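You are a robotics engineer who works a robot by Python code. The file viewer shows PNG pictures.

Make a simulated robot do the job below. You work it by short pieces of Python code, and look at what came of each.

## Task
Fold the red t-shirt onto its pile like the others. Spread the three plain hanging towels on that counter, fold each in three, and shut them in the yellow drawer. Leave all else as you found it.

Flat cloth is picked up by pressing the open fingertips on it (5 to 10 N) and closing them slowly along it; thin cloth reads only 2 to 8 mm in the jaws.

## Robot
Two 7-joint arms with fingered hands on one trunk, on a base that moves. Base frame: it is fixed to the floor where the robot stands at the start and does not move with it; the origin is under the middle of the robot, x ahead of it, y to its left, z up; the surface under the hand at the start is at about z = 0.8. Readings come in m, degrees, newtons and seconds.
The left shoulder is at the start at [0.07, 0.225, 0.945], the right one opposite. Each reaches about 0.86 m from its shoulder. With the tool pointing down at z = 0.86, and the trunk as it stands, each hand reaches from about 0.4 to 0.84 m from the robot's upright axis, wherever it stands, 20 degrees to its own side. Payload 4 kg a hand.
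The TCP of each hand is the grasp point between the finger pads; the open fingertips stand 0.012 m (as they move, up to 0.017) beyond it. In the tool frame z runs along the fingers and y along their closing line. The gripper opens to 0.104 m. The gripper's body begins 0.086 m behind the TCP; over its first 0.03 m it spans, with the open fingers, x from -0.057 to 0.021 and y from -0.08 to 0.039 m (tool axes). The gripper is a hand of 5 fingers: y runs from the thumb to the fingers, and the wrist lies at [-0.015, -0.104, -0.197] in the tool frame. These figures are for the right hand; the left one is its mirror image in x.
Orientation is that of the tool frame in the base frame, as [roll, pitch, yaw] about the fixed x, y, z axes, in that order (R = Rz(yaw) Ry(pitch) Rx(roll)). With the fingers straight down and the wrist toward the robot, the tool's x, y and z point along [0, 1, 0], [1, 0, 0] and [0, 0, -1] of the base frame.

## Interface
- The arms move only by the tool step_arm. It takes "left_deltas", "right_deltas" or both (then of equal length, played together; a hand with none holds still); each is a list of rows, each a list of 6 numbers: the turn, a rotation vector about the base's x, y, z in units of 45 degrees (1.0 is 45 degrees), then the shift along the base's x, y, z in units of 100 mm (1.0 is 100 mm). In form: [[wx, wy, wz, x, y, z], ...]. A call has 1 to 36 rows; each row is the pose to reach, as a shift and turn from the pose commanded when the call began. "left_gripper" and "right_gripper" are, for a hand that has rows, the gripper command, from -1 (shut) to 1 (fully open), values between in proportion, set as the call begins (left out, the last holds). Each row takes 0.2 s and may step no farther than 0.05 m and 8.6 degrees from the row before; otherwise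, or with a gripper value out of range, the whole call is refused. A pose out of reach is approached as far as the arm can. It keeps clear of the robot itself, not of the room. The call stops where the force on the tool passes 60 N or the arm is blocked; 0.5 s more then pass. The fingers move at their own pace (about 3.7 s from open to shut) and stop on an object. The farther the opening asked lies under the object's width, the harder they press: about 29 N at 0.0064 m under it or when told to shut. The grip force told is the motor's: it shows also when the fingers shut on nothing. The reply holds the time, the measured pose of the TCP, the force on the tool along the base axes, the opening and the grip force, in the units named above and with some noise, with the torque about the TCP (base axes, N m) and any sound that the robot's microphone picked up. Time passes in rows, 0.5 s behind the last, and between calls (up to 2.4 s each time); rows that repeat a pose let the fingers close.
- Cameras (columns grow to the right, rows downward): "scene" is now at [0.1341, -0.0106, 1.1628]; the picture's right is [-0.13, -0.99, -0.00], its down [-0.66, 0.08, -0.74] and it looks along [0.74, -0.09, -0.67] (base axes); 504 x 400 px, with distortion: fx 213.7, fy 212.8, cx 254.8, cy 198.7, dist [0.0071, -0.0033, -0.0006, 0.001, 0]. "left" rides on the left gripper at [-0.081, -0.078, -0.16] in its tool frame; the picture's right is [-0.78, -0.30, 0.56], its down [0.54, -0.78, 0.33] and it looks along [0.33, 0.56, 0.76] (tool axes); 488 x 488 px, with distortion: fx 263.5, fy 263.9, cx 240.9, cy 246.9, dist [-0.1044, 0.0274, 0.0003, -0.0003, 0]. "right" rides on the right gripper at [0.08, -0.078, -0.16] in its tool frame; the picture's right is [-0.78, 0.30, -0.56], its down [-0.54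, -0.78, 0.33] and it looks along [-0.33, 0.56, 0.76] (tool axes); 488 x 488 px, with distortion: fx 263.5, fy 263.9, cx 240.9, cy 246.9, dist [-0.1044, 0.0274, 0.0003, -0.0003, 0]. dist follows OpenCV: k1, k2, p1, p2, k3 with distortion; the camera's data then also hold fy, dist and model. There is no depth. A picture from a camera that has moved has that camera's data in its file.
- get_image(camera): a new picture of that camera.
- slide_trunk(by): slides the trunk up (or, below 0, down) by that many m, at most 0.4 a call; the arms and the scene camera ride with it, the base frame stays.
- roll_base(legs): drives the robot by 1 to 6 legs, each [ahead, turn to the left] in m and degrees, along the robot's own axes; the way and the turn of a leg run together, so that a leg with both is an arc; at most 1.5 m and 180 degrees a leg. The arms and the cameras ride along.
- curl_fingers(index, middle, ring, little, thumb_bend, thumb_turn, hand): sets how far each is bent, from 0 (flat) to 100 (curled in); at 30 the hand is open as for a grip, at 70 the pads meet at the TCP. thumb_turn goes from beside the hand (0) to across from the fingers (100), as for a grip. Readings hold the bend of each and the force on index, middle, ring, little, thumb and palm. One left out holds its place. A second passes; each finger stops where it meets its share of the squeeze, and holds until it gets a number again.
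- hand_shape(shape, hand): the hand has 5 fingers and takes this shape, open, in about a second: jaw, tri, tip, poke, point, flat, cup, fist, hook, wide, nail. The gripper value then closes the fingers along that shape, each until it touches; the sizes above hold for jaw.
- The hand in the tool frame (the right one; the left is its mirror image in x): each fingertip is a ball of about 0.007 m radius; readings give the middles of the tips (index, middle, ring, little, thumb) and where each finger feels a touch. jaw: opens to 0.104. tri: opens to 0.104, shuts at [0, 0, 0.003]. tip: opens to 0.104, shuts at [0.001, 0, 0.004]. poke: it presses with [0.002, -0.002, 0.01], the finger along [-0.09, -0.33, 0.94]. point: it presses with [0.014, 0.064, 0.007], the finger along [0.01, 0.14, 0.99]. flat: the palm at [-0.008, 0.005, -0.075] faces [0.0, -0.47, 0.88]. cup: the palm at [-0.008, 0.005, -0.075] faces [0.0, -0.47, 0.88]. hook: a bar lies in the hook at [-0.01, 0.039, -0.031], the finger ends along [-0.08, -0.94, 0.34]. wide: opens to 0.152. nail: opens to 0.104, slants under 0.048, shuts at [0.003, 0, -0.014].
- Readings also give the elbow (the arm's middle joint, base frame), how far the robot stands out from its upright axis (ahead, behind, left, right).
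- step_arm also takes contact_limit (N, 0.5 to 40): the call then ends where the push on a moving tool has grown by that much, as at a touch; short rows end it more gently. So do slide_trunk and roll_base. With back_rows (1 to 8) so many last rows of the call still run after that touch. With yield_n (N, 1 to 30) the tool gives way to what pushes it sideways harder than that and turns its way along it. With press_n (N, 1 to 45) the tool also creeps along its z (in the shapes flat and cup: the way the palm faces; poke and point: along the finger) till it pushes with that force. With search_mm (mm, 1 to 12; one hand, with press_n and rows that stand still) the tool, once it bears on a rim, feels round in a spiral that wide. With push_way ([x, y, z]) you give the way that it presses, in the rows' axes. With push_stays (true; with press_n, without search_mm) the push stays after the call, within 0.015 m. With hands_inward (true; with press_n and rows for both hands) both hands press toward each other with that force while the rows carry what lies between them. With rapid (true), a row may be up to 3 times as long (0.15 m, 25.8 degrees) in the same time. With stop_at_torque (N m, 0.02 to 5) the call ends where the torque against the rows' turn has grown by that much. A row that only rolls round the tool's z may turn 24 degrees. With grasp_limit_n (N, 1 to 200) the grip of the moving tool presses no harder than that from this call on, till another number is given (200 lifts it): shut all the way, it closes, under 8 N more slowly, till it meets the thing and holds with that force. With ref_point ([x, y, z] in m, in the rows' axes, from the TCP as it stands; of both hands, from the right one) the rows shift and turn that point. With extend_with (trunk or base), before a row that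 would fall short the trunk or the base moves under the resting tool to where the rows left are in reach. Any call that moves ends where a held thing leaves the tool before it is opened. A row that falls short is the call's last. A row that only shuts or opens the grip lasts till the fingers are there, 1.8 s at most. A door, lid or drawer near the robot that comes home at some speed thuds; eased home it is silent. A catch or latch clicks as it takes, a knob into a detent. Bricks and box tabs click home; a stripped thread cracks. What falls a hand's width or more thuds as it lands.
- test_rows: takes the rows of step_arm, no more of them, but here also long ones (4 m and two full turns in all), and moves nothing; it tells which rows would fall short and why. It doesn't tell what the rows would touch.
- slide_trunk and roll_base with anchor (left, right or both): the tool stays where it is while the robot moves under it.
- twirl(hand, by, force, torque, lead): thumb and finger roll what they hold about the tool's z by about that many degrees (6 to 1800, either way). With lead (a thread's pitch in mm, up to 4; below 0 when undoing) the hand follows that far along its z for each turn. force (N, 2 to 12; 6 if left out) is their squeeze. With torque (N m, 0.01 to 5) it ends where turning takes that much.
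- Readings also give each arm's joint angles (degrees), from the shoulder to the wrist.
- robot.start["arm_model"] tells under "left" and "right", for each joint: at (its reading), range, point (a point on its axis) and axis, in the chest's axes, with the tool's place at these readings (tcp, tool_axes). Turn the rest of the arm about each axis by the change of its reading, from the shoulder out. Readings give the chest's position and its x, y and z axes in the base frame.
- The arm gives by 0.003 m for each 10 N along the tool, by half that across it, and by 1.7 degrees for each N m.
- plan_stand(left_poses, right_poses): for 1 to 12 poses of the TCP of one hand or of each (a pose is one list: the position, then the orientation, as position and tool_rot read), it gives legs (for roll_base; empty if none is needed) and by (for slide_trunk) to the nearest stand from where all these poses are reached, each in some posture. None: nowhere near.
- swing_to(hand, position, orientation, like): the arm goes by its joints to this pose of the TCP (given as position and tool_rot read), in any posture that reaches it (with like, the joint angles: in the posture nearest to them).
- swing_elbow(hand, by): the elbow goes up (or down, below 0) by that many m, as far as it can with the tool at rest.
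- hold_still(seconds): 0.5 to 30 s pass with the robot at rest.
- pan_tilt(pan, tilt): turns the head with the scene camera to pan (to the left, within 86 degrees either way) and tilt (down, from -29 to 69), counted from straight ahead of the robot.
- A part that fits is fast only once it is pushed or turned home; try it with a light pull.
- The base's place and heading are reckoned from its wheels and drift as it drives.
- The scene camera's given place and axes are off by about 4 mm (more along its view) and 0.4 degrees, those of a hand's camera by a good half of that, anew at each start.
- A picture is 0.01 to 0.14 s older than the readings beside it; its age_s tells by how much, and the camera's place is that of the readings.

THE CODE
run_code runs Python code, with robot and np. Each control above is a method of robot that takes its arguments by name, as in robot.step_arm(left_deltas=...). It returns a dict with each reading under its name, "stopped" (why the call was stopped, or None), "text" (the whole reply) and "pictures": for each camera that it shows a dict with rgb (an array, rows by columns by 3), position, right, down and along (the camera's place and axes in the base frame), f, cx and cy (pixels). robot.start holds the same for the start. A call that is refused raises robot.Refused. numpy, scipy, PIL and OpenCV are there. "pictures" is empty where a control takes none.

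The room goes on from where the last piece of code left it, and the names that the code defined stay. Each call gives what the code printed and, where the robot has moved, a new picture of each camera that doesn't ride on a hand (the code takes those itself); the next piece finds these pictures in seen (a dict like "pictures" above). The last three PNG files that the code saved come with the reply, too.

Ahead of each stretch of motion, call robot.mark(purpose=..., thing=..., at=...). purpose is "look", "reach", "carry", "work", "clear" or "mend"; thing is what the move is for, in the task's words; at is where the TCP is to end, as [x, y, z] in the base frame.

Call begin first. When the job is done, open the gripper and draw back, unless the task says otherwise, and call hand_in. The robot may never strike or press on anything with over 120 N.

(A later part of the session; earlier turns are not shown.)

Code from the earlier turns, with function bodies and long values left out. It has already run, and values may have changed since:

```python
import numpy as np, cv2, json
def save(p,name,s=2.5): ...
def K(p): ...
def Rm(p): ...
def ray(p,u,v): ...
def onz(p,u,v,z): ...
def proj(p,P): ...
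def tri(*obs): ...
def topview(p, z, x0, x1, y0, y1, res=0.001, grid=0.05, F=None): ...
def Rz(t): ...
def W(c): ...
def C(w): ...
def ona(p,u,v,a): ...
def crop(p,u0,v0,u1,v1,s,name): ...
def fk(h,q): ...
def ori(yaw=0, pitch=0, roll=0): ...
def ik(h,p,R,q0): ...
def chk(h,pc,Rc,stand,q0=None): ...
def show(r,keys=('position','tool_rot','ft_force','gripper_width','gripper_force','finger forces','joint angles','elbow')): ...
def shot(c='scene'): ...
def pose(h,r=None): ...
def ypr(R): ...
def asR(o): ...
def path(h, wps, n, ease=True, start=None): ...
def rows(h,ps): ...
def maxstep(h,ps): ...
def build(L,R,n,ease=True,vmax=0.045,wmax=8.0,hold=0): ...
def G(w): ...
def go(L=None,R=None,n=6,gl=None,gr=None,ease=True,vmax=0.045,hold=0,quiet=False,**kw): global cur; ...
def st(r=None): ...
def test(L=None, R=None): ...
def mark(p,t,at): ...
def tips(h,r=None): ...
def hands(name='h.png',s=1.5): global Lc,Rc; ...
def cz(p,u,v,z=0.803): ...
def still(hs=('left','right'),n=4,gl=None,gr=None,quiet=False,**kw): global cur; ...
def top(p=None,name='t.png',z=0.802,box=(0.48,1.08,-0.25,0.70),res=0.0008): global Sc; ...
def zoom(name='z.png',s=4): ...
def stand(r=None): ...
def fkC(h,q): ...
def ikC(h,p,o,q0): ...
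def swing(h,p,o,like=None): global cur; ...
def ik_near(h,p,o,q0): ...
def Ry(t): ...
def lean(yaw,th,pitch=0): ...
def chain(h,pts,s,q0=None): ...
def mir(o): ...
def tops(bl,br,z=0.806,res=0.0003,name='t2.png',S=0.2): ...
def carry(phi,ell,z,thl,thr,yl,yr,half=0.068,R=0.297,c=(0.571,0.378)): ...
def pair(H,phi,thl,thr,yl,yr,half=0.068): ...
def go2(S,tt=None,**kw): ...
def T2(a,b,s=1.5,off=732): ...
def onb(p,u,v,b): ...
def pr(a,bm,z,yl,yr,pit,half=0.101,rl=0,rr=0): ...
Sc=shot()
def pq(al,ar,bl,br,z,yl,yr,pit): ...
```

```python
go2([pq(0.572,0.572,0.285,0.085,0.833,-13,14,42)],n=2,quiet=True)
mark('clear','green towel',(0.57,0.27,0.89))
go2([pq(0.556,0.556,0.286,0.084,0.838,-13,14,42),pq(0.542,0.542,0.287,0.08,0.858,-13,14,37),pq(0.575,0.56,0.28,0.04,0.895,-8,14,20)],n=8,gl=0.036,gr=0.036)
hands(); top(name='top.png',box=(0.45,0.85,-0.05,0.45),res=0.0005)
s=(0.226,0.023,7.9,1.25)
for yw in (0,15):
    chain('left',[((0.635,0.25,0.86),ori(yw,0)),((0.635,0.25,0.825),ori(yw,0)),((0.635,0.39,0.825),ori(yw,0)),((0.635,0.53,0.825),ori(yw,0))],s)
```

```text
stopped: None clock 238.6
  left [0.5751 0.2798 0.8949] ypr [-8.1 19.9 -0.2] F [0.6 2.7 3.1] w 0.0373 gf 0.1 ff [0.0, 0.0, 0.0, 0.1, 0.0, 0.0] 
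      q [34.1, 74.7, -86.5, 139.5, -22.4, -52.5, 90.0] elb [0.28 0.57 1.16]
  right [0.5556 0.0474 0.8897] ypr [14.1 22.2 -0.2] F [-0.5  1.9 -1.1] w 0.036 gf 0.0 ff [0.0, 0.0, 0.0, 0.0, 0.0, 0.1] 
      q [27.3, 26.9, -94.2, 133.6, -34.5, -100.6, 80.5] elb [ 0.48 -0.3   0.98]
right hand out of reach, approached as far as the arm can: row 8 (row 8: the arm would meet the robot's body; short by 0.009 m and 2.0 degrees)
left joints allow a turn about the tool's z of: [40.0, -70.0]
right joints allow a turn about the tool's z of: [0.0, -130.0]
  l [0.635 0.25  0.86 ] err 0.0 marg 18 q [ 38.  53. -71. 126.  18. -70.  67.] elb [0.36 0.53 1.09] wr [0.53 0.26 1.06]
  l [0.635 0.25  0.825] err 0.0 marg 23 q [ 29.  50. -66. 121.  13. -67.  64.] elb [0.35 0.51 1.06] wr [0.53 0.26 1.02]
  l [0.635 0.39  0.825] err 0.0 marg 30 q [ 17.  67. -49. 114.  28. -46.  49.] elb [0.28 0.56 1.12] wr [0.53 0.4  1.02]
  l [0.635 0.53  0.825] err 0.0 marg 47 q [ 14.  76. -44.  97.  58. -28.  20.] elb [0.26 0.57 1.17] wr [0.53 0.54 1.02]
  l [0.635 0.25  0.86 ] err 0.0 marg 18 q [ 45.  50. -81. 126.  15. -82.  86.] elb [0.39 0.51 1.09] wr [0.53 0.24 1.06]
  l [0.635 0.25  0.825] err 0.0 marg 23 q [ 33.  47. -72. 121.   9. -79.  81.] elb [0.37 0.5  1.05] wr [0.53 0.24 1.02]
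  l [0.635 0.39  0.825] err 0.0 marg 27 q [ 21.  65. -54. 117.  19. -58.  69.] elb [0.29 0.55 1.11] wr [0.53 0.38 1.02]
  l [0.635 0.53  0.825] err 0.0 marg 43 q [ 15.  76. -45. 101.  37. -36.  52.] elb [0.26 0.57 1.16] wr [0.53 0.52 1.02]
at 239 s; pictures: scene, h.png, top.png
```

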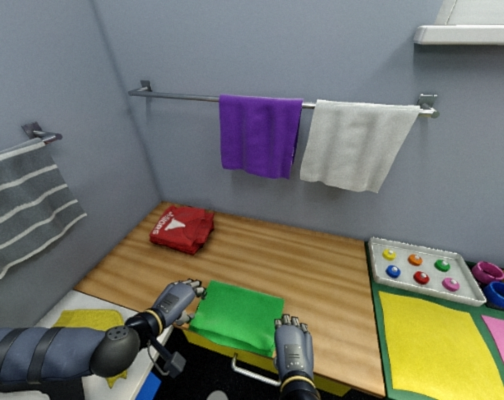

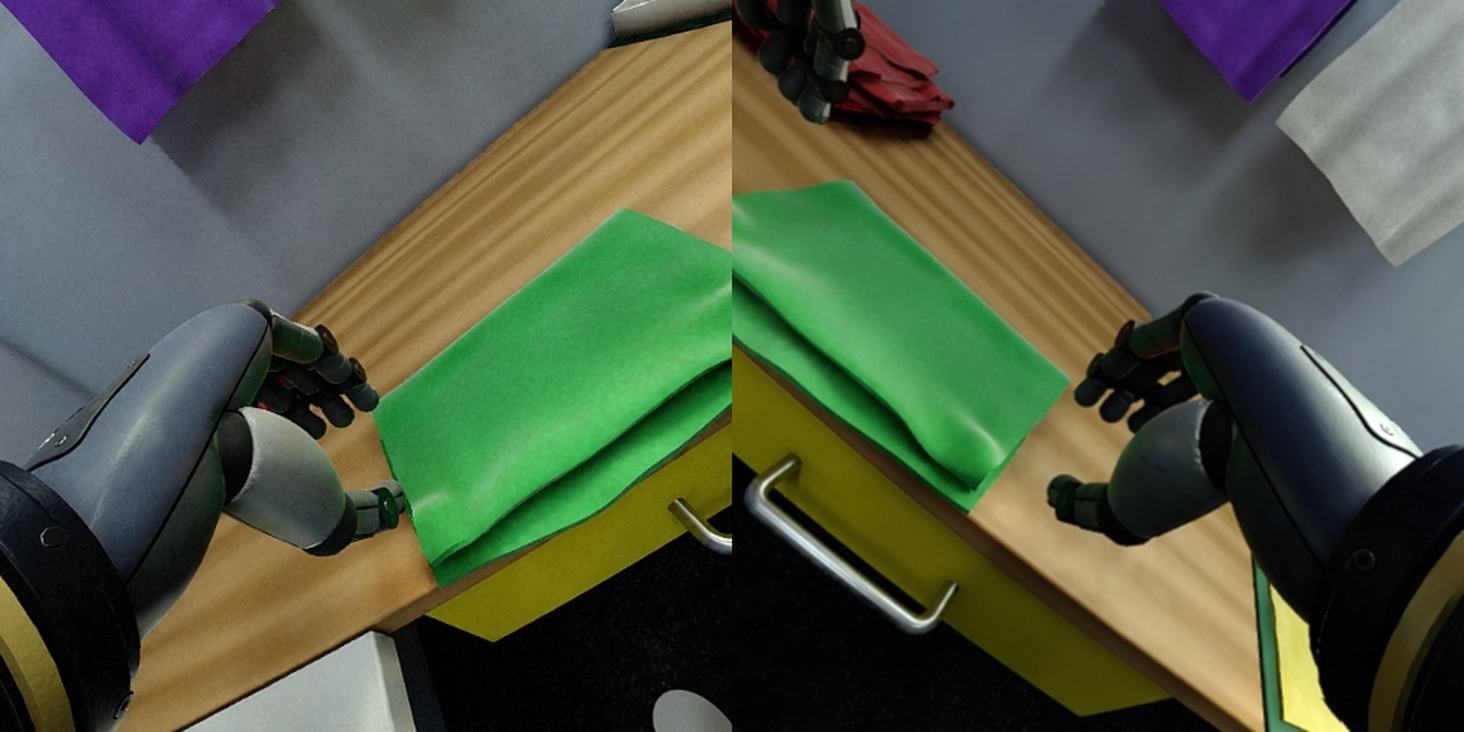

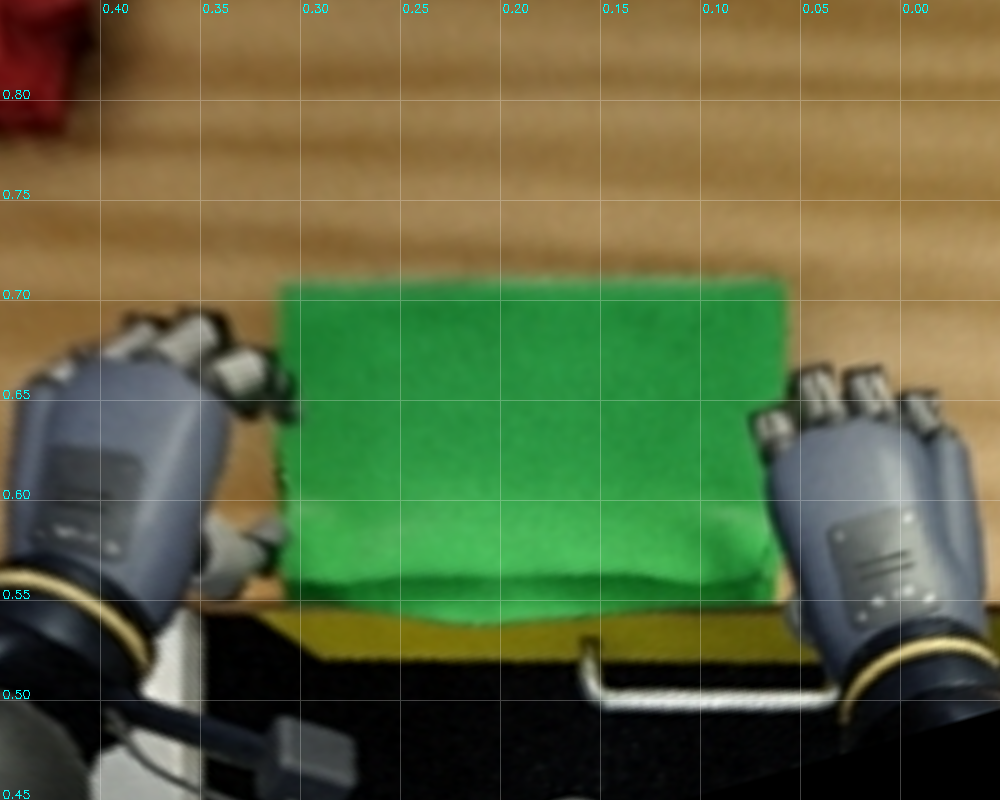

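```python
mark('reach','green towel',(0.625,0.25,0.825))
go(L=[(0.55,(0.622,0.255,0.87),ori(0,3)),(1,(0.625,0.25,0.8255),ori(0,0))],R=[(1,(0.63,0.0,0.93),ori(14,30))],n=7,gl=0.06)
hands(); print(tips('left').round(3))
```

```text
stopped: None clock 240.6
  left [0.6243 0.2497 0.8254] ypr [0.2 0.2 0.2] F [ 1.7 -0.9  1.8] w 0.0591 gf 0.0 ff [0.0, 0.1, 0.0, 0.0, 0.0, 0.0] 
      q [43.1, 53.8, -84.1, 123.1, 12.2, -65.8, 76.0] elb [0.37 0.53 1.1 ]
  right [ 0.6303 -0.0003  0.9303] ypr [14.2 30.2  0.3] F [ 0.2  0.1 -2.2] w 0.036 gf 0.0 ff [0.1, 0.0, 0.1, 0.0, 0.0, 0.0] 
      q [34.0, 40.7, -89.0, 137.9, -32.1, -89.8, 83.4] elb [ 0.5  -0.37  1.03]
left joints allow a turn about the tool's z of: [50.0, -100.0]
right joints allow a turn about the tool's z of: [80.0, -120.0]
[[0.661 0.244 0.821]
 [0.661 0.261 0.822]
 [0.662 0.277 0.826]
 [0.663 0.292 0.838]
 [0.586 0.25  0.823]]
at 241 s; pictures: scene, h.png
```

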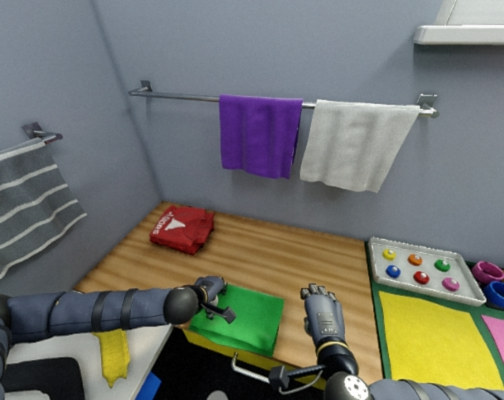

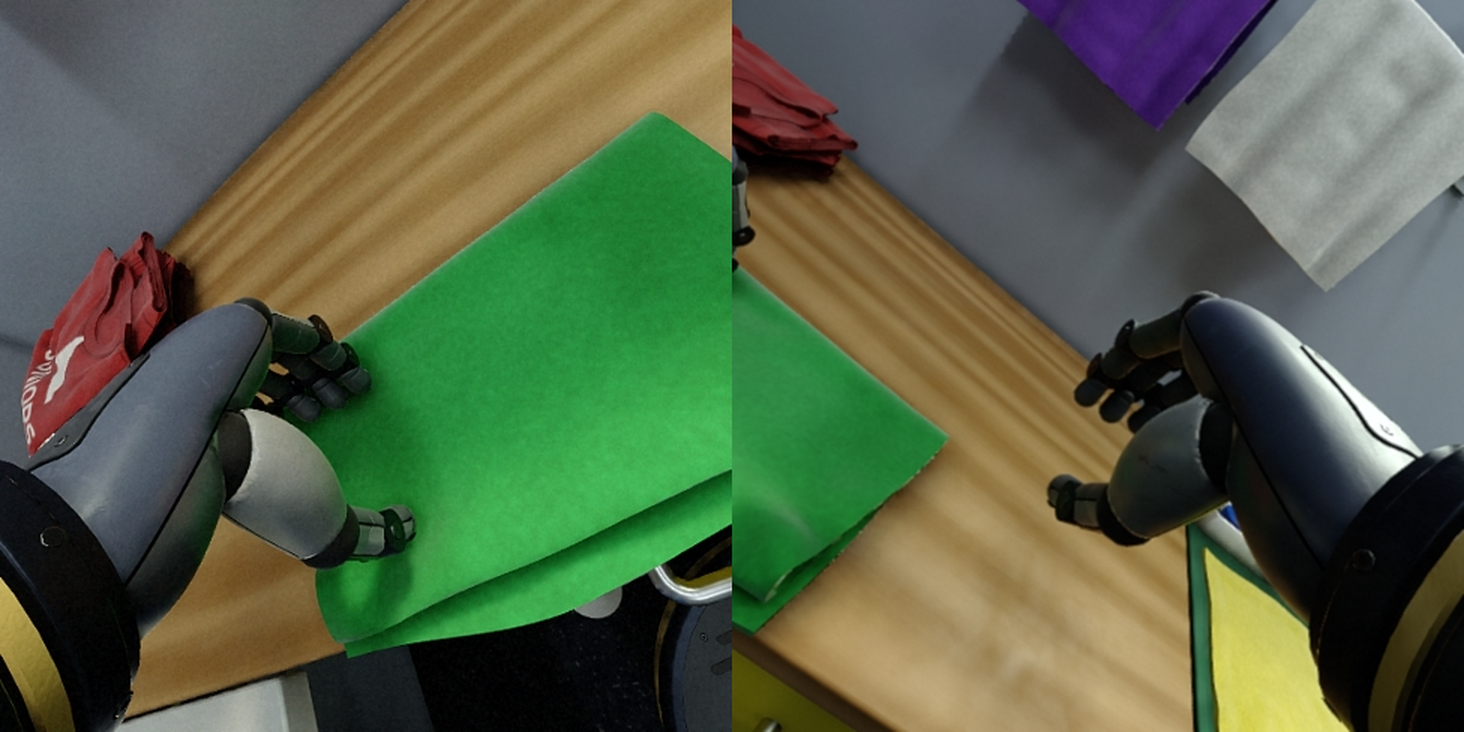

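```python
mark('carry','green towel',(0.648,0.535,0.822))
go(L=[(0.2,(0.625,0.25,0.8215),ori(0,0)),(1,(0.645,0.32,0.8215),ori(0,0))],n=7)
hands(); top(name='top.png',box=(0.45,0.85,0.0,0.65),res=0.0006)
```

```text
stopped: None clock 242.5
  left [0.645  0.3205 0.8224] ypr [-0.3  0.4 -0.3] F [-0.3 -2.1  3.7] w 0.062 gf 0.1 ff [0.0, 0.0, 0.1, 0.1, 0.1, 0.1] 
      q [46.1, 62.7, -84.1, 117.4, 18.6, -51.5, 70.4] elb [0.35 0.55 1.13]
  right [ 0.63   -0.0004  0.9302] ypr [14.2 30.2  0.3] F [ 0.3  0.3 -2.5] w 0.036 gf 0.1 ff [0.0, 0.0, 0.0, 0.0, 0.0, 0.1] 
      q [34.0, 40.7, -89.0, 137.9, -32.1, -89.9, 83.3] elb [ 0.5  -0.37  1.03]
left joints allow a turn about the tool's z of: [40.0, -120.0]
at 242 s; pictures: scene, h.png, top.png
```

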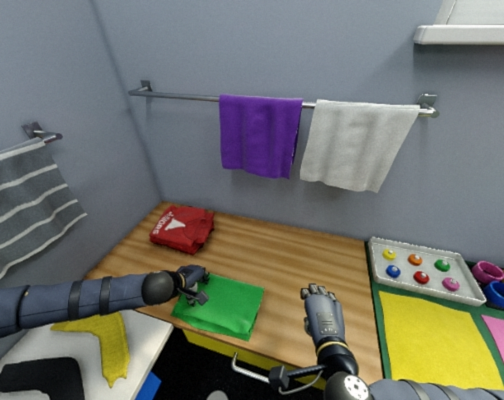

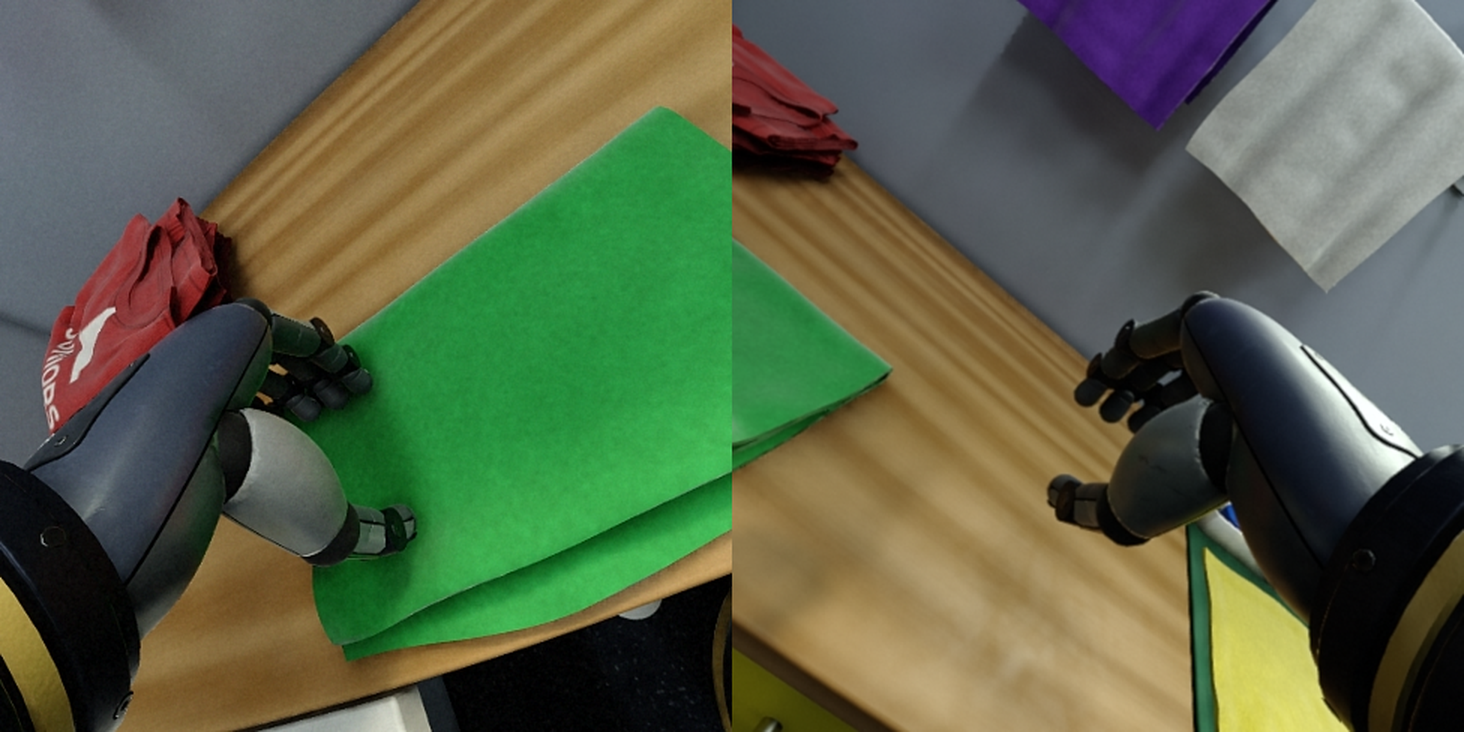

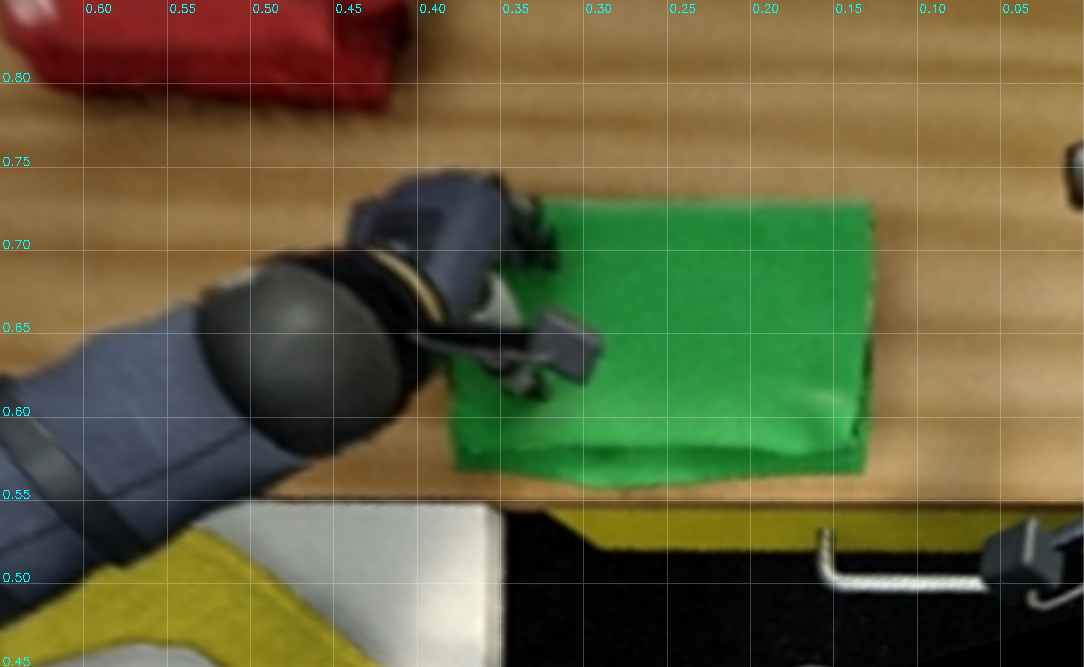

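```python
go(L=[(1,(0.647,0.548,0.8218),ori(0,0))],n=10,quiet=True)
mark('clear','green towel',(0.67,0.48,0.92))
go(L=[(0.4,(0.648,0.546,0.86),ori(0,2)),(1,(0.68,0.47,0.93),ori(0,22))],n=6)
top(name='top.png',box=(0.45,1.05,0.0,0.7),res=0.0007)
crop(Sc,190,70,450,220,4,'a.png')
for s in ((0.226,0.023,7.9,1.15),(0.226,0.023,7.9,1.08),(0.28,0.03,7.9,1.15),(0.28,0.03,7.9,1.08)):
    print(s)
    S=[((np.array([a,0.325,z]),ori(yl,p,rl)),(np.array([a,0.13,z]),ori(yr,p,rr))) for a,z,p,yl,rl,yr,rr in ((0.72,1.0,60,-10,0,14,0),(0.90,1.11,115,-5,10,12,-12),(0.955,1.12,115,-5,10,12,-12),(0.81,1.29,88,-10,5,12,-5))]
    chain('left',[x[0] for x in S],s); chain('right',[x[1] for x in S],s)
```

```text
stopped: None clock 246.5
  left [0.6796 0.4703 0.9296] ypr [ 0.3 21.9  0.4] F [ 1.1 -1.2  2.6] w 0.0611 gf 0.0 ff [0.0, 0.0, 0.1, 0.0, 0.0, 0.0] 
      q [46.1, 85.5, -78.2, 115.1, -1.7, -23.2, 86.3] elb [0.26 0.58 1.22]
  right [ 0.6303 -0.0002  0.9301] ypr [14.1 30.1  0.3] F [ 0.2 -0.1 -2.2] w 0.036 gf 0.2 ff [0.1, 0.1, 0.0, 0.1, 0.0, 0.1] 
      q [33.9, 40.7, -89.1, 137.7, -32.2, -89.7, 83.5] elb [ 0.5  -0.37  1.03]
left joints allow a turn about the tool's z of: [10.0, -140.0]
(0.226, 0.023, 7.9, 1.15)
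  l [0.72  0.325 1.   ] err 0.0 marg 13 q [ 16.  74. -41. 131. -50. -35. 113.] elb [0.26 0.57 1.05] wr [0.5  0.38 1.01]
  l [0.9   0.325 1.11 ] err 0.0 marg 11 q [  67.   37.  -89.   64. -102.  -80.  161.] elb [0.49 0.47 1.04] wr [0.77 0.38 0.94]
  l [0.955 0.325 1.12 ] err 0.0 marg 1 q [  71.   26.  -92.   43. -100.  -80.  171.] elb [0.53 0.42 1.05] wr [0.82 0.38 0.95]
  l [0.81  0.325 1.29 ] err 0.0 marg 29 q [ 64.  61. -49. 115. -41. -28. 107.] elb [0.38 0.56 1.09] wr [0.62 0.38 1.19]
  r [0.72 0.13 1.  ] err 0.0 marg 21 q [ 29.  11. -66. 123. -53. -74.  61.] elb [ 0.49 -0.21  0.87] wr [0.51 0.06 1.01]
  r [0.9  0.13 1.11] err 0.0 marg 36 q [  58.   13.  -76.   67. -107.  -69.  127.] elb [ 0.61 -0.21  0.98] wr [0.78 0.05 0.94]
  r [0.955 0.13  1.12 ] err 0.0 marg 30 q [  67.    7.  -84.   50. -100.  -74.  137.] elb [ 0.63 -0.17  1.02] wr [0.83 0.05 0.95]
  r [0.81 0.13 1.29] err 0.0 marg 32 q [ 67.  12. -58. 112. -41. -67.  60.] elb [ 0.64 -0.2   1.03] wr [0.62 0.07 1.19]
(0.226, 0.023, 7.9, 1.08)
  l [0.72  0.325 1.   ] err 0.0 marg 8 q [ 23.  78. -35. 136. -28. -34. 100.] elb [0.27 0.58 1.01] wr [0.5  0.38 1.01]
  l [0.9   0.325 1.11 ] err 0.0 marg 13 q [  68.   40.  -78.   72. -105.  -68.  159.] elb [0.48 0.49 0.98] wr [0.77 0.38 0.94]
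  l [0.955 0.325 1.12 ] err 0.0 marg 5 q [ 78.  30. -92.  53. -98. -73. 167.] elb [0.53 0.44 1.02] wr [0.82 0.38 0.95]
  l [0.81  0.325 1.29 ] err 0.0 marg 32 q [ 77.  60. -52. 112. -21. -26.  93.] elb [0.4  0.56 1.05] wr [0.62 0.38 1.19]
  r [0.72 0.13 1.  ] err 0.0 marg 16 q [ 31.   4. -58. 128. -46. -77.  46.] elb [ 0.51 -0.17  0.8 ] wr [0.51 0.06 1.01]
  r [0.9  0.13 1.11] err 0.0 marg 37 q [  59.   14.  -67.   75. -107.  -58.  123.] elb [ 0.62 -0.21  0.92] wr [0.78 0.05 0.94]
  r [0.955 0.13  1.12 ] err 0.0 marg 34 q [ 72.  11. -81.  59. -96. -67. 132.] elb [ 0.64 -0.19  0.98] wr [0.83 0.05 0.95]
  r [0.81 0.13 1.29] err 0.0 marg 34 q [ 79.  11. -57. 109. -30. -69.  58.] elb [ 0.65 -0.19  1.03] wr [0.62 0.07 1.19]
(0.28, 0.03, 7.9, 1.15)
  l [0.72  0.325 1.   ] err 0.0 marg 5 q [ -7.  81. -25. 139. -57. -41. 118.] elb [0.28 0.59 1.09] wr [0.5  0.38 1.01]
  l [0.9   0.325 1.11 ] err 0.1 marg 15 q [  49.   42.  -64.   81. -117.  -68.  157.] elb [0.49 0.5  0.99] wr [0.77 0.38 0.94]
  l [0.955 0.325 1.12 ] err 0.0 marg 12 q [  68.   37.  -89.   66. -102.  -78.  160.] elb [0.55 0.48 1.05] wr [0.82 0.38 0.95]
  l [0.81  0.325 1.29 ] err 0.0 marg 18 q [ 62.  70. -49. 126. -37. -33. 107.] elb [0.4  0.58 1.1 ] wr [0.62 0.38 1.19]
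  r [0.72 0.13 1.  ] err 0.0 marg 15 q [ 19.   9. -67. 129. -61. -74.  55.] elb [ 0.5  -0.2   0.84] wr [0.51 0.06 1.01]
  r [0.9  0.13 1.11] err 0.0 marg 40 q [  50.   17.  -70.   82. -111.  -65.  119.] elb [ 0.64 -0.23  0.95] wr [0.78 0.05 0.94]
  r [0.955 0.13  1.12 ] err 0.0 marg 38 q [  62.   15.  -81.   69. -101.  -71.  126.] elb [ 0.67 -0.21  1.  ] wr [0.83 0.05 0.95]
  r [0.81 0.13 1.29] err 0.0 marg 22 q [ 63.   9. -56. 122. -42. -72.  51.] elb [ 0.68 -0.18  1.01] wr [0.62 0.07 1.19]
(0.28, 0.03, 7.9, 1.08)
  l [0.72  0.325 1.   ] err 5.4 marg 0 q [ 63.  91. -83. 144. -43. -41. 118.] elb [0.29 0.59 1.08] wr [0.51 0.38 1.01]
  l [0.9   0.325 1.11 ] err 0.0 marg 22 q [ 69.  49. -84.  88. -99. -71. 150.] elb [0.5  0.53 1.  ] wr [0.77 0.38 0.94]
  l [0.955 0.325 1.12 ] err 0.0 marg 15 q [ 74.  41. -87.  73. -98. -71. 157.] elb [0.54 0.5  1.01] wr [0.82 0.38 0.95]
  l [0.81  0.325 1.29 ] err 0.0 marg 21 q [ 73.  67. -47. 123. -14. -31.  89.] elb [0.42 0.58 1.05] wr [0.62 0.38 1.19]
  r [0.72 0.13 1.  ] err 0.0 marg 10 q [ 24.   1. -63. 134. -54. -80.  40.] elb [ 0.52 -0.15  0.78] wr [0.51 0.06 1.01]
  r [0.9  0.13 1.11] err 0.0 marg 41 q [  55.   18.  -67.   89. -103.  -58.  112.] elb [ 0.66 -0.23  0.91] wr [0.78 0.05 0.94]
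  r [0.955 0.13  1.12 ] err 0.0 marg 40 q [ 67.  17. -77.  76. -96. -65. 121.] elb [ 0.68 -0.22  0.96] wr [0.83 0.05 0.95]
  r [0.81 0.13 1.29] err 0.0 marg 26 q [ 76.   8. -54. 118. -30. -76.  49.] elb [ 0.7  -0.17  1.01] wr [0.62 0.07 1.19]
at 246 s; pictures: scene, top.png, a.png
```

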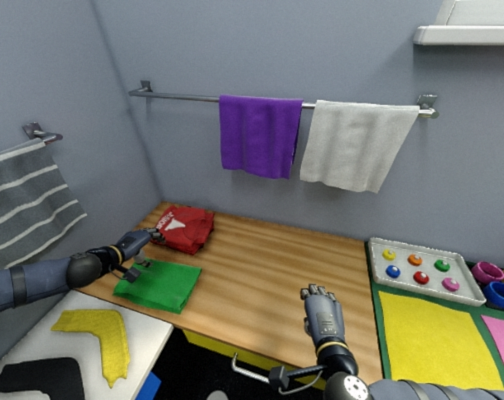

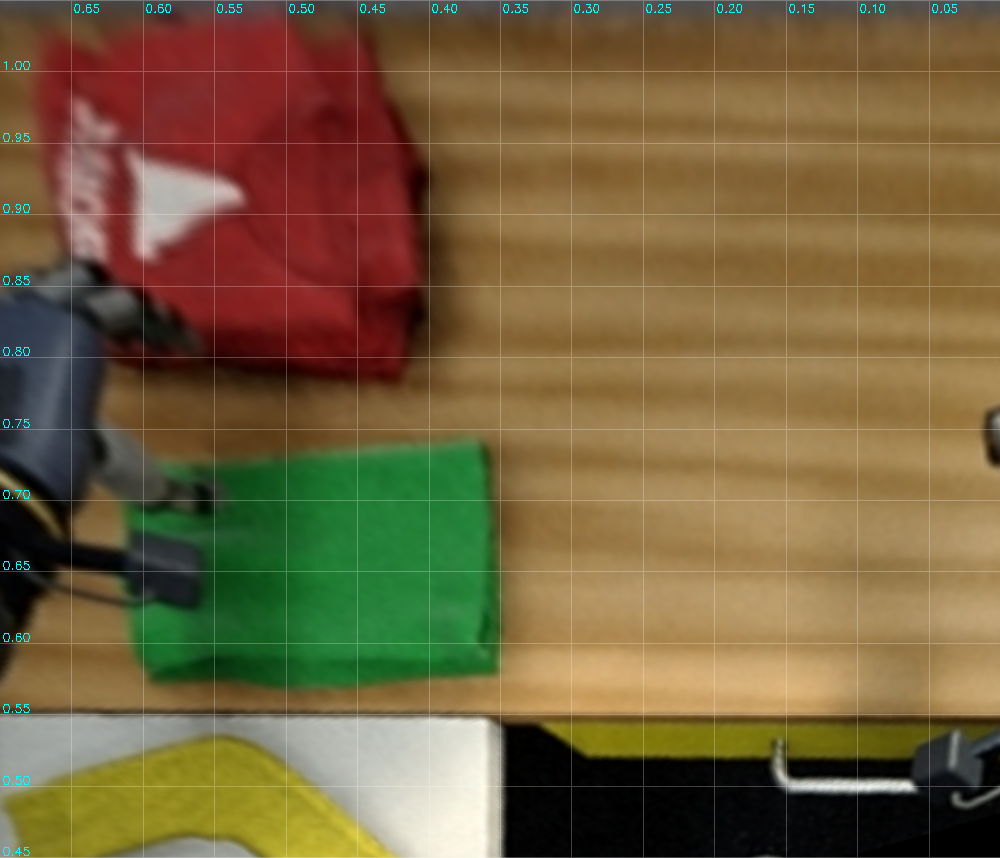

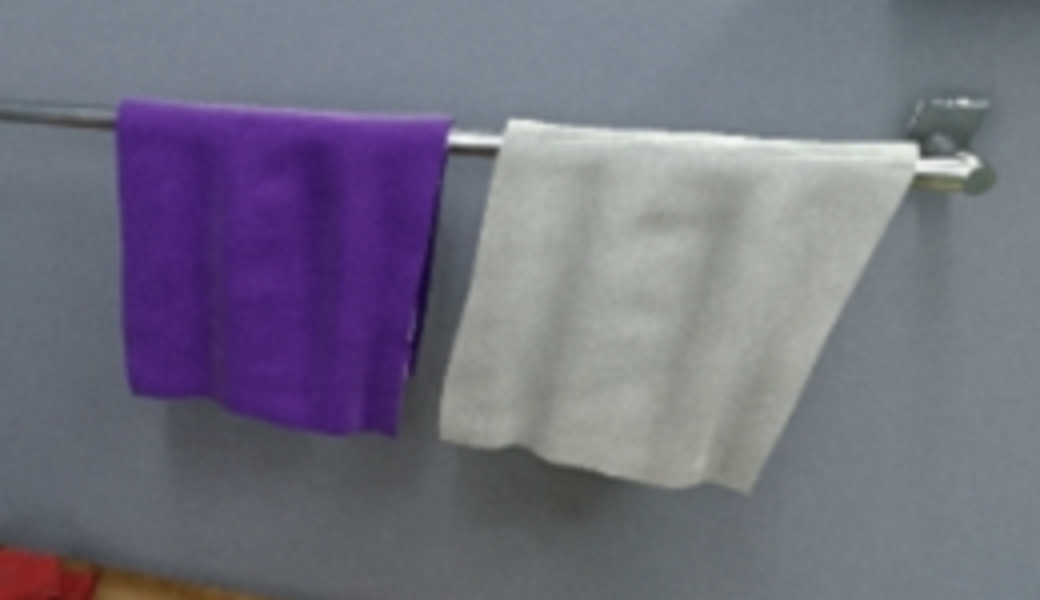

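```python
for u,v in ((131,394),(397,436),(441,440),(752,493)):
    print([ona(Sc,190+u/4,70+v/4,a).round(3) for a in (0.935,0.955)])
Rc=shot('right'); Lc=shot('left'); save(np.hstack([Lc['rgb'],Rc['rgb']]),'h.png',1.5)
for s in ((0.226,0.023,7.9,1.15),(0.226,0.023,7.9,1.10)):
    print(s)
    S=[((np.array([a,0.325,z]),ori(yl,p,rl)),(np.array([a,0.13,z]),ori(yr,p,rr))) for a,z,p,yl,rl,yr,rr in ((0.78,1.03,70,5,0,14,-12),(0.90,1.11,113,13,0,12,-22),(0.955,1.12,113,13,0,12,-22),(0.81,1.29,88,0,0,12,-10))]
    chain('left',[x[0] for x in S],s); chain('right',[x[1] for x in S],s)
```

```text
[array([0.935, 0.33 , 1.11 ]), array([0.955, 0.339, 1.097])]
[array([0.935, 0.105, 1.107]), array([0.955, 0.107, 1.095])]
[array([0.935, 0.071, 1.11 ]), array([0.955, 0.072, 1.097])]
[array([ 0.935, -0.152,  1.104]), array([ 0.955, -0.159,  1.091])]
(0.226, 0.023, 7.9, 1.15)
  l [0.78  0.325 1.03 ] err 0.0 marg 20 q [ 31.  57. -52. 124. -50. -53.  99.] elb [0.34 0.54 0.99] wr [0.56 0.32 1.  ]
  l [0.9   0.325 1.11 ] err 0.0 marg 35 q [  52.   30.  -63.   72. -103.  -72.  137.] elb [0.48 0.44 0.97] wr [0.76 0.31 0.94]
  l [0.955 0.325 1.12 ] err 0.0 marg 27 q [ 62.  23. -72.  54. -97. -75. 145.] elb [0.53 0.4  1.01] wr [0.81 0.31 0.95]
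  l [0.81  0.325 1.29 ] err 0.0 marg 25 q [ 61.  55. -46. 119. -31. -44.  90.] elb [0.41 0.54 1.07] wr [0.61 0.34 1.19]
  r [0.78 0.13 1.03] err 0.0 marg 29 q [ 41.  17. -68. 115. -53. -67.  63.] elb [ 0.55 -0.24  0.91] wr [0.57 0.06 1.  ]
  r [0.9  0.13 1.11] err 0.0 marg 41 q [  59.   18.  -75.   73. -109.  -59.  123.] elb [ 0.61 -0.24  0.99] wr [0.78 0.02 0.96]
  r [0.955 0.13  1.12 ] err 0.0 marg 36 q [  70.   13.  -88.   57. -100.  -66.  133.] elb [ 0.64 -0.21  1.04] wr [0.83 0.02 0.97]
  r [0.81 0.13 1.29] err 0.0 marg 31 q [ 68.  14. -59. 113. -38. -65.  56.] elb [ 0.64 -0.21  1.04] wr [0.62 0.06 1.2 ]
(0.226, 0.023, 7.9, 1.1)
  l [0.78  0.325 1.03 ] err 0.0 marg 16 q [ 38.  59. -50. 128. -39. -54.  92.] elb [0.35 0.54 0.96] wr [0.56 0.32 1.  ]
  l [0.9   0.325 1.11 ] err 0.0 marg 39 q [  54.   31.  -59.   78. -100.  -66.  133.] elb [0.48 0.44 0.94] wr [0.76 0.31 0.94]
  l [0.955 0.325 1.12 ] err 0.0 marg 32 q [ 65.  25. -70.  60. -95. -70. 140.] elb [0.53 0.42 0.98] wr [0.81 0.31 0.95]
  l [0.81  0.325 1.29 ] err 0.0 marg 27 q [ 68.  53. -45. 117. -20. -43.  81.] elb [0.43 0.54 1.04] wr [0.61 0.34 1.19]
  r [0.78 0.13 1.03] err 0.0 marg 25 q [ 42.  14. -63. 119. -46. -68.  53.] elb [ 0.56 -0.22  0.87] wr [0.57 0.06 1.  ]
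  r [0.9  0.13 1.11] err 0.0 marg 43 q [  63.   20.  -73.   78. -104.  -55.  119.] elb [ 0.62 -0.24  0.96] wr [0.78 0.02 0.96]
  r [0.955 0.13  1.12 ] err 0.0 marg 39 q [ 73.  16. -85.  63. -97. -61. 129.] elb [ 0.64 -0.22  1.01] wr [0.83 0.02 0.97]
  r [0.81 0.13 1.29] err 0.0 marg 33 q [ 77.  14. -58. 111. -30. -67.  55.] elb [ 0.65 -0.21  1.04] wr [0.62 0.06 1.2 ]
at 246 s; pictures: h.png
```

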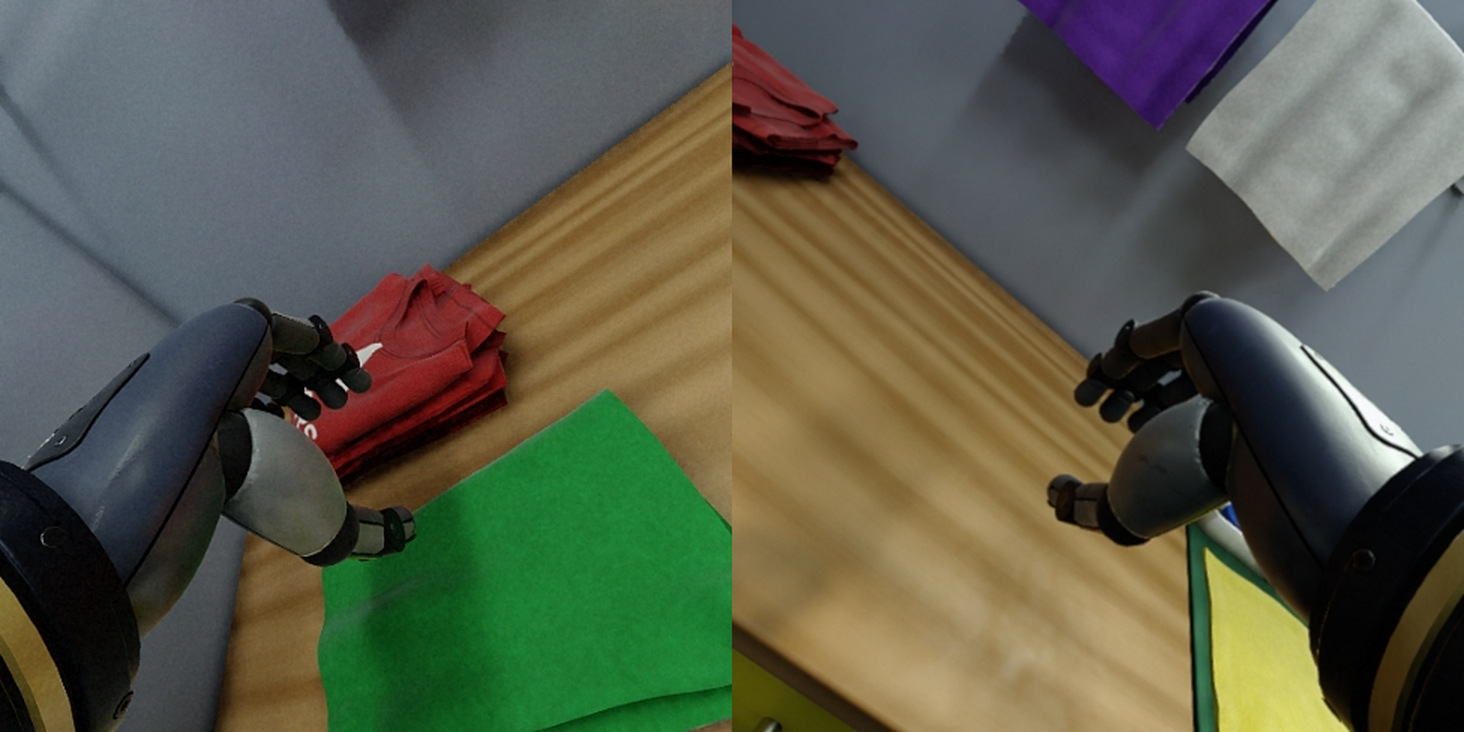

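```python
mark('reach','purple towel',(0.895,0.318,1.105))
cur=robot.slide_trunk(by=-0.10,anchor='both')
P=lambda al,ar,bl,br,z,p,yl,rl,yr,rr:((np.array([al,bl,z]),ori(yl,p,rl)),(np.array([ar,br,z]),ori(yr,p,rr)))
go2([P(0.77,0.76,0.385,0.07,1.02,62,5,0,14,-10),P(0.895,0.895,0.318,0.127,1.105,113,13,0,12,-22)],n=14,gl=0.06,gr=0.06)
hands(); Sc=shot()
```

```text
stopped: None clock 251.6
  left [0.8956 0.3175 1.1039] ypr [ 12.7 112.8  -0.2] F [ 0.7 -1.   3.3] w 0.0611 gf 0.1 ff [0.0, 0.0, 0.0, 0.1, 0.1, 0.1] 
      q [51.6, 27.3, -72.5, 63.8, -100.7, -82.7, 141.3] elb [0.48 0.42 1.03]
  right [0.8955 0.127  1.1046] ypr [ 12.3 112.8 -21.7] F [ 0.7  0.2 -3.3] w 0.0578 gf 0.0 ff [0.0, 0.1, 0.1, 0.0, 0.1, 0.0] 
      q [64.0, 16.6, -95.2, 66.3, -98.2, -75.9, 124.6] elb [ 0.62 -0.22  1.07]
left joints allow a turn about the tool's z of: [100.0, -50.0]
right joints allow a turn about the tool's z of: [80.0, -280.0]
at 252 s; pictures: scene, h.png
```

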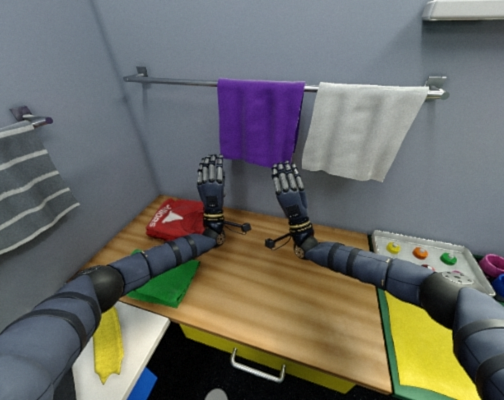

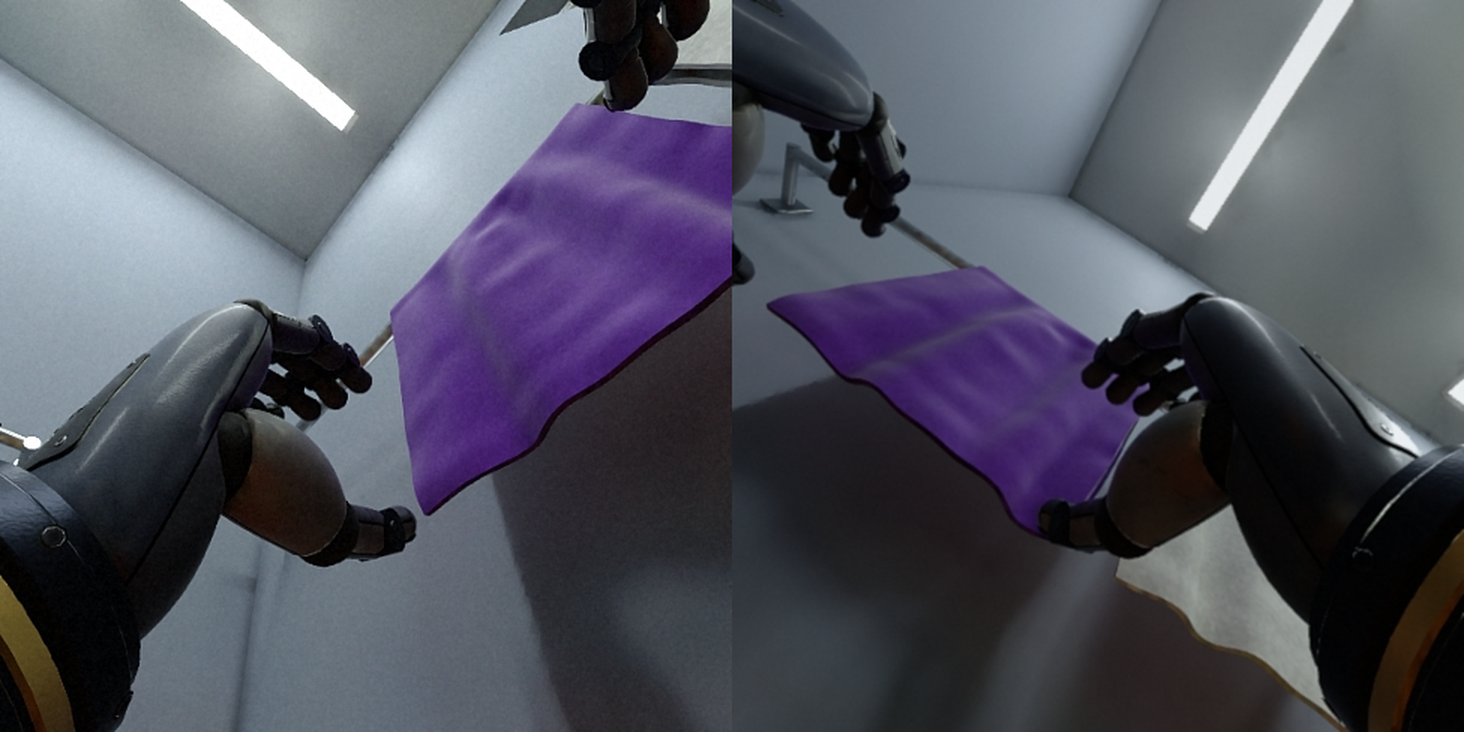

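```python
print('left corner',T2((424,514),(767,305)))
print('kink',T2((537,445),(842,378)))
for a in (0.94,0.95,0.96): print(a,ona(Rc,(1040-732)/1.5,535/1.5,a).round(3),ona(Rc,(1000-732)/1.5,495/1.5,a).round(3),ona(Rc,(1117-732)/1.5,574/1.5,a).round(3))
print(tips('left').round(3),tips('right').round(3))
# right corner from the earlier views
Sp=Sc
crop(Sc,200,120,340,200,6,'a.png')
```

```text
left corner (array([0.949, 0.336, 1.096]), [0.0001, 0.0001])
kink (array([0.95 , 0.262, 1.091]), [0.0, 0.0])
0.94 [0.94  0.119 1.081] [0.94  0.147 1.086] [0.94  0.076 1.089]
0.95 [0.95  0.119 1.089] [0.95  0.149 1.094] [0.95  0.073 1.098]
0.96 [0.96  0.118 1.097] [0.96  0.15  1.102] [0.96  0.07  1.106]
[[0.887 0.31  1.14 ]
 [0.883 0.326 1.139]
 [0.877 0.34  1.139]
 [0.861 0.354 1.135]
 [0.912 0.322 1.07 ]] [[0.881 0.143 1.136]
 [0.885 0.127 1.141]
 [0.884 0.11  1.147]
 [0.876 0.093 1.15 ]
 [0.914 0.119 1.074]]
at 252 s; pictures: a.png
```

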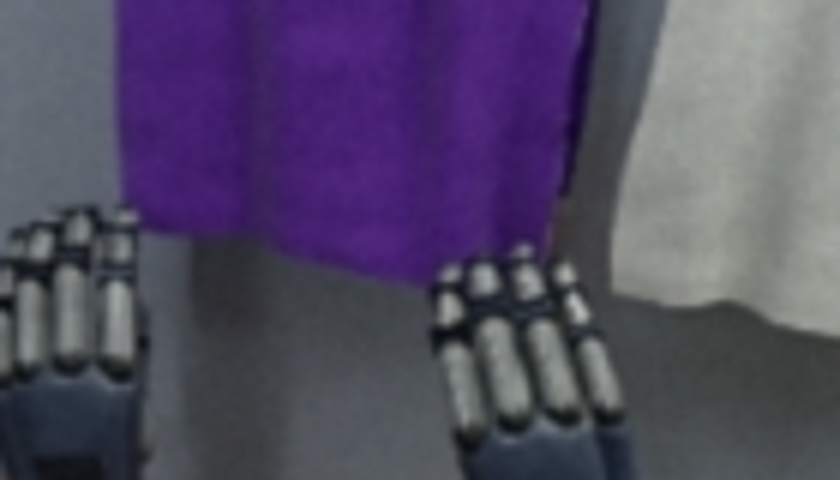

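```python
mark('reach','purple towel',(0.954,0.317,1.115))
go2([P(0.935,0.94,0.317,0.126,1.106,113,13,0,12,-22),P(0.954,0.959,0.317,0.126,1.115,114,13,0,12,-22)],n=5,quiet=True)
still(n=1,gl=0,gr=0)
hands()
```

```text
stopped: None clock 256.3
  left [0.9533 0.3169 1.115 ] ypr [ 13.  114.   -0.1] F [ 1.4 -0.   3.5] w 0.0 gf 28.9 ff [0.1, 0.0, 0.0, 0.1, 0.1, 0.0] 
      q [58.3, 15.6, -72.8, 40.1, -102.1, -82.6, 152.3] elb [0.53 0.36 1.04]
  right [0.9584 0.1255 1.1152] ypr [ 11.5 114.2 -22.3] F [ 1.1  2.3 -2.6] w 0.0 gf 29.3 ff [0.1, 0.0, 0.1, 0.0, 0.1, 0.0] 
      q [66.8, 8.3, -95.1, 44.2, -100.1, -76.2, 138.8] elb [ 0.63 -0.18  1.08]
left joints allow a turn about the tool's z of: [100.0, -30.0]
right joints allow a turn about the tool's z of: [50.0, -80.0]
at 257 s; pictures: scene, h.png
```

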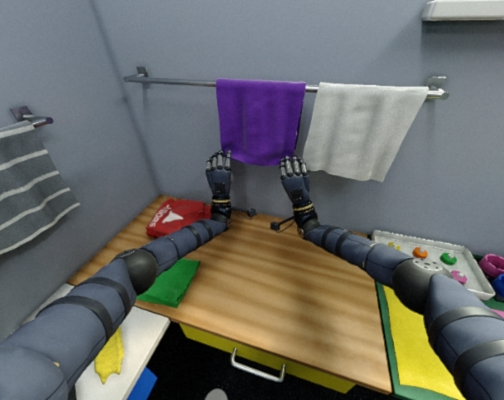

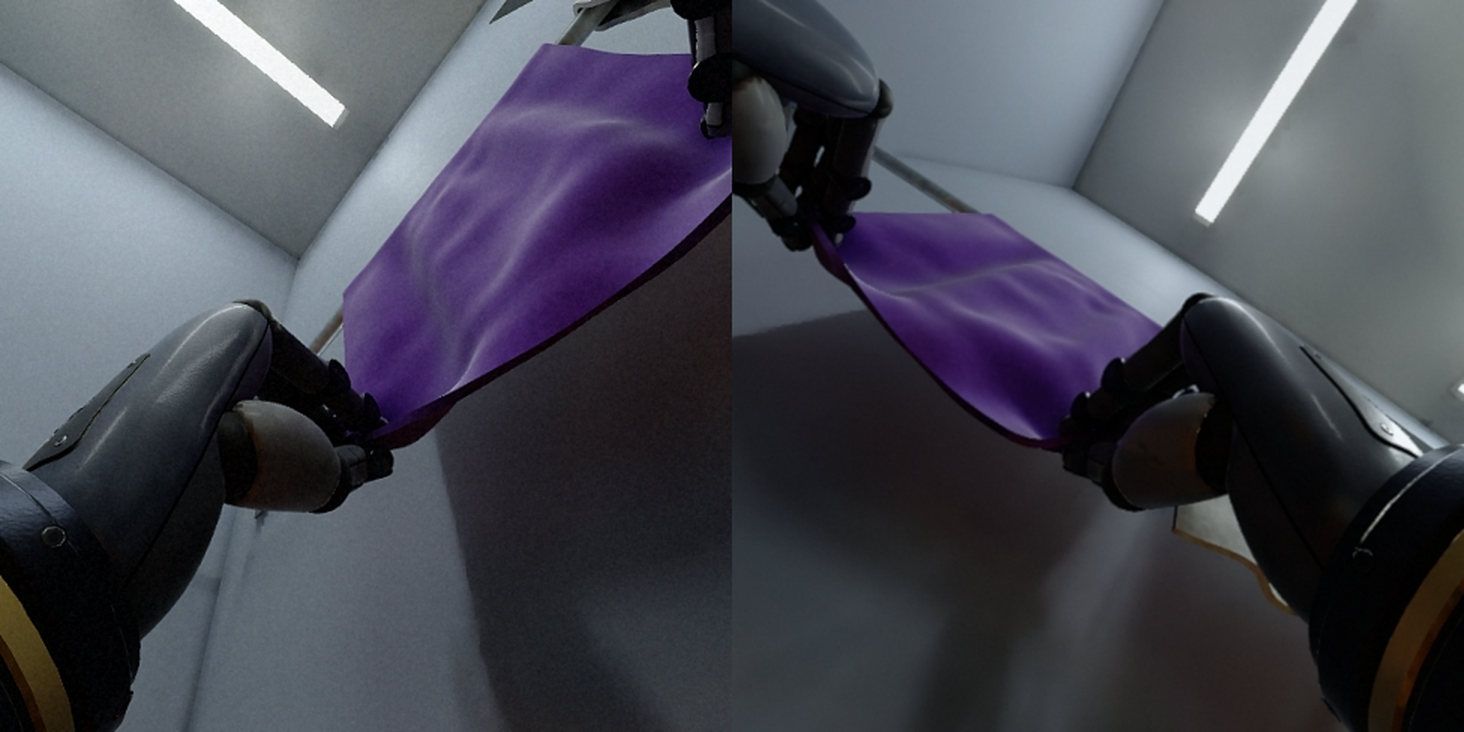

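```python
mark('carry','purple towel',(0.57,0.295,1.29))
go2([P(0.88,0.88,0.322,0.123,1.17,103,8,0,12,-17),P(0.785,0.785,0.324,0.122,1.29,88,-2,0,12,-8)],n=10)
cur=robot.roll_base(legs=[[-0.195,0]]); st(); print(stand())
```

```text
stopped: None clock 259.2
  left [0.7855 0.3242 1.2907] ypr [-1.9 88.4  0.5] F [ 2.1 -3.2  3.8] w 0.0 gf 28.5 ff [0.1, 0.0, 0.0, 0.1, 0.0, 0.0] 
      q [61.3, 64.3, -59.8, 124.6, -46.4, -49.0, 108.9] elb [0.37 0.56 1.14]
  right [0.7857 0.1224 1.2898] ypr [12.2 88.  -7.7] F [ 0.6  2.2 -2.7] w 0.0 gf 28.6 ff [0.1, 0.0, 0.0, 0.0, 0.0, 0.0] 
      q [71.5, 20.2, -74.1, 118.6, -44.0, -76.6, 70.0] elb [ 0.64 -0.24  1.11]
left joints allow a turn about the tool's z of: [290.0, -140.0]
right joints allow a turn about the tool's z of: [90.0, -210.0]
stopped: None clock 261.3
  left [0.5937 0.2983 1.2913] ypr [-1.7 88.   0.3] F [1.6 0.1 1.6] w 0.0 gf 28.7 ff [0.0, 0.0, 0.1, 0.0, 0.0, 0.0] 
      q [61.5, 64.2, -59.8, 124.7, -45.6, -49.0, 108.4] elb [0.18 0.54 1.14]
  right [0.5935 0.0965 1.2905] ypr [12.3 88.2 -7.7] F [ 0.8  2.6 -2.6] w 0.0 gf 28.8 ff [0.0, 0.0, 0.1, 0.0, 0.1, 0.1] 
      q [71.4, 20.2, -74.1, 118.6, -44.1, -76.6, 70.1] elb [ 0.45 -0.27  1.11]
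(np.float64(0.035820496300366864), np.float64(-0.004122140802471924), np.float64(8.058951099041012), np.float64(1.2082))
at 261 s; pictures: scene
```

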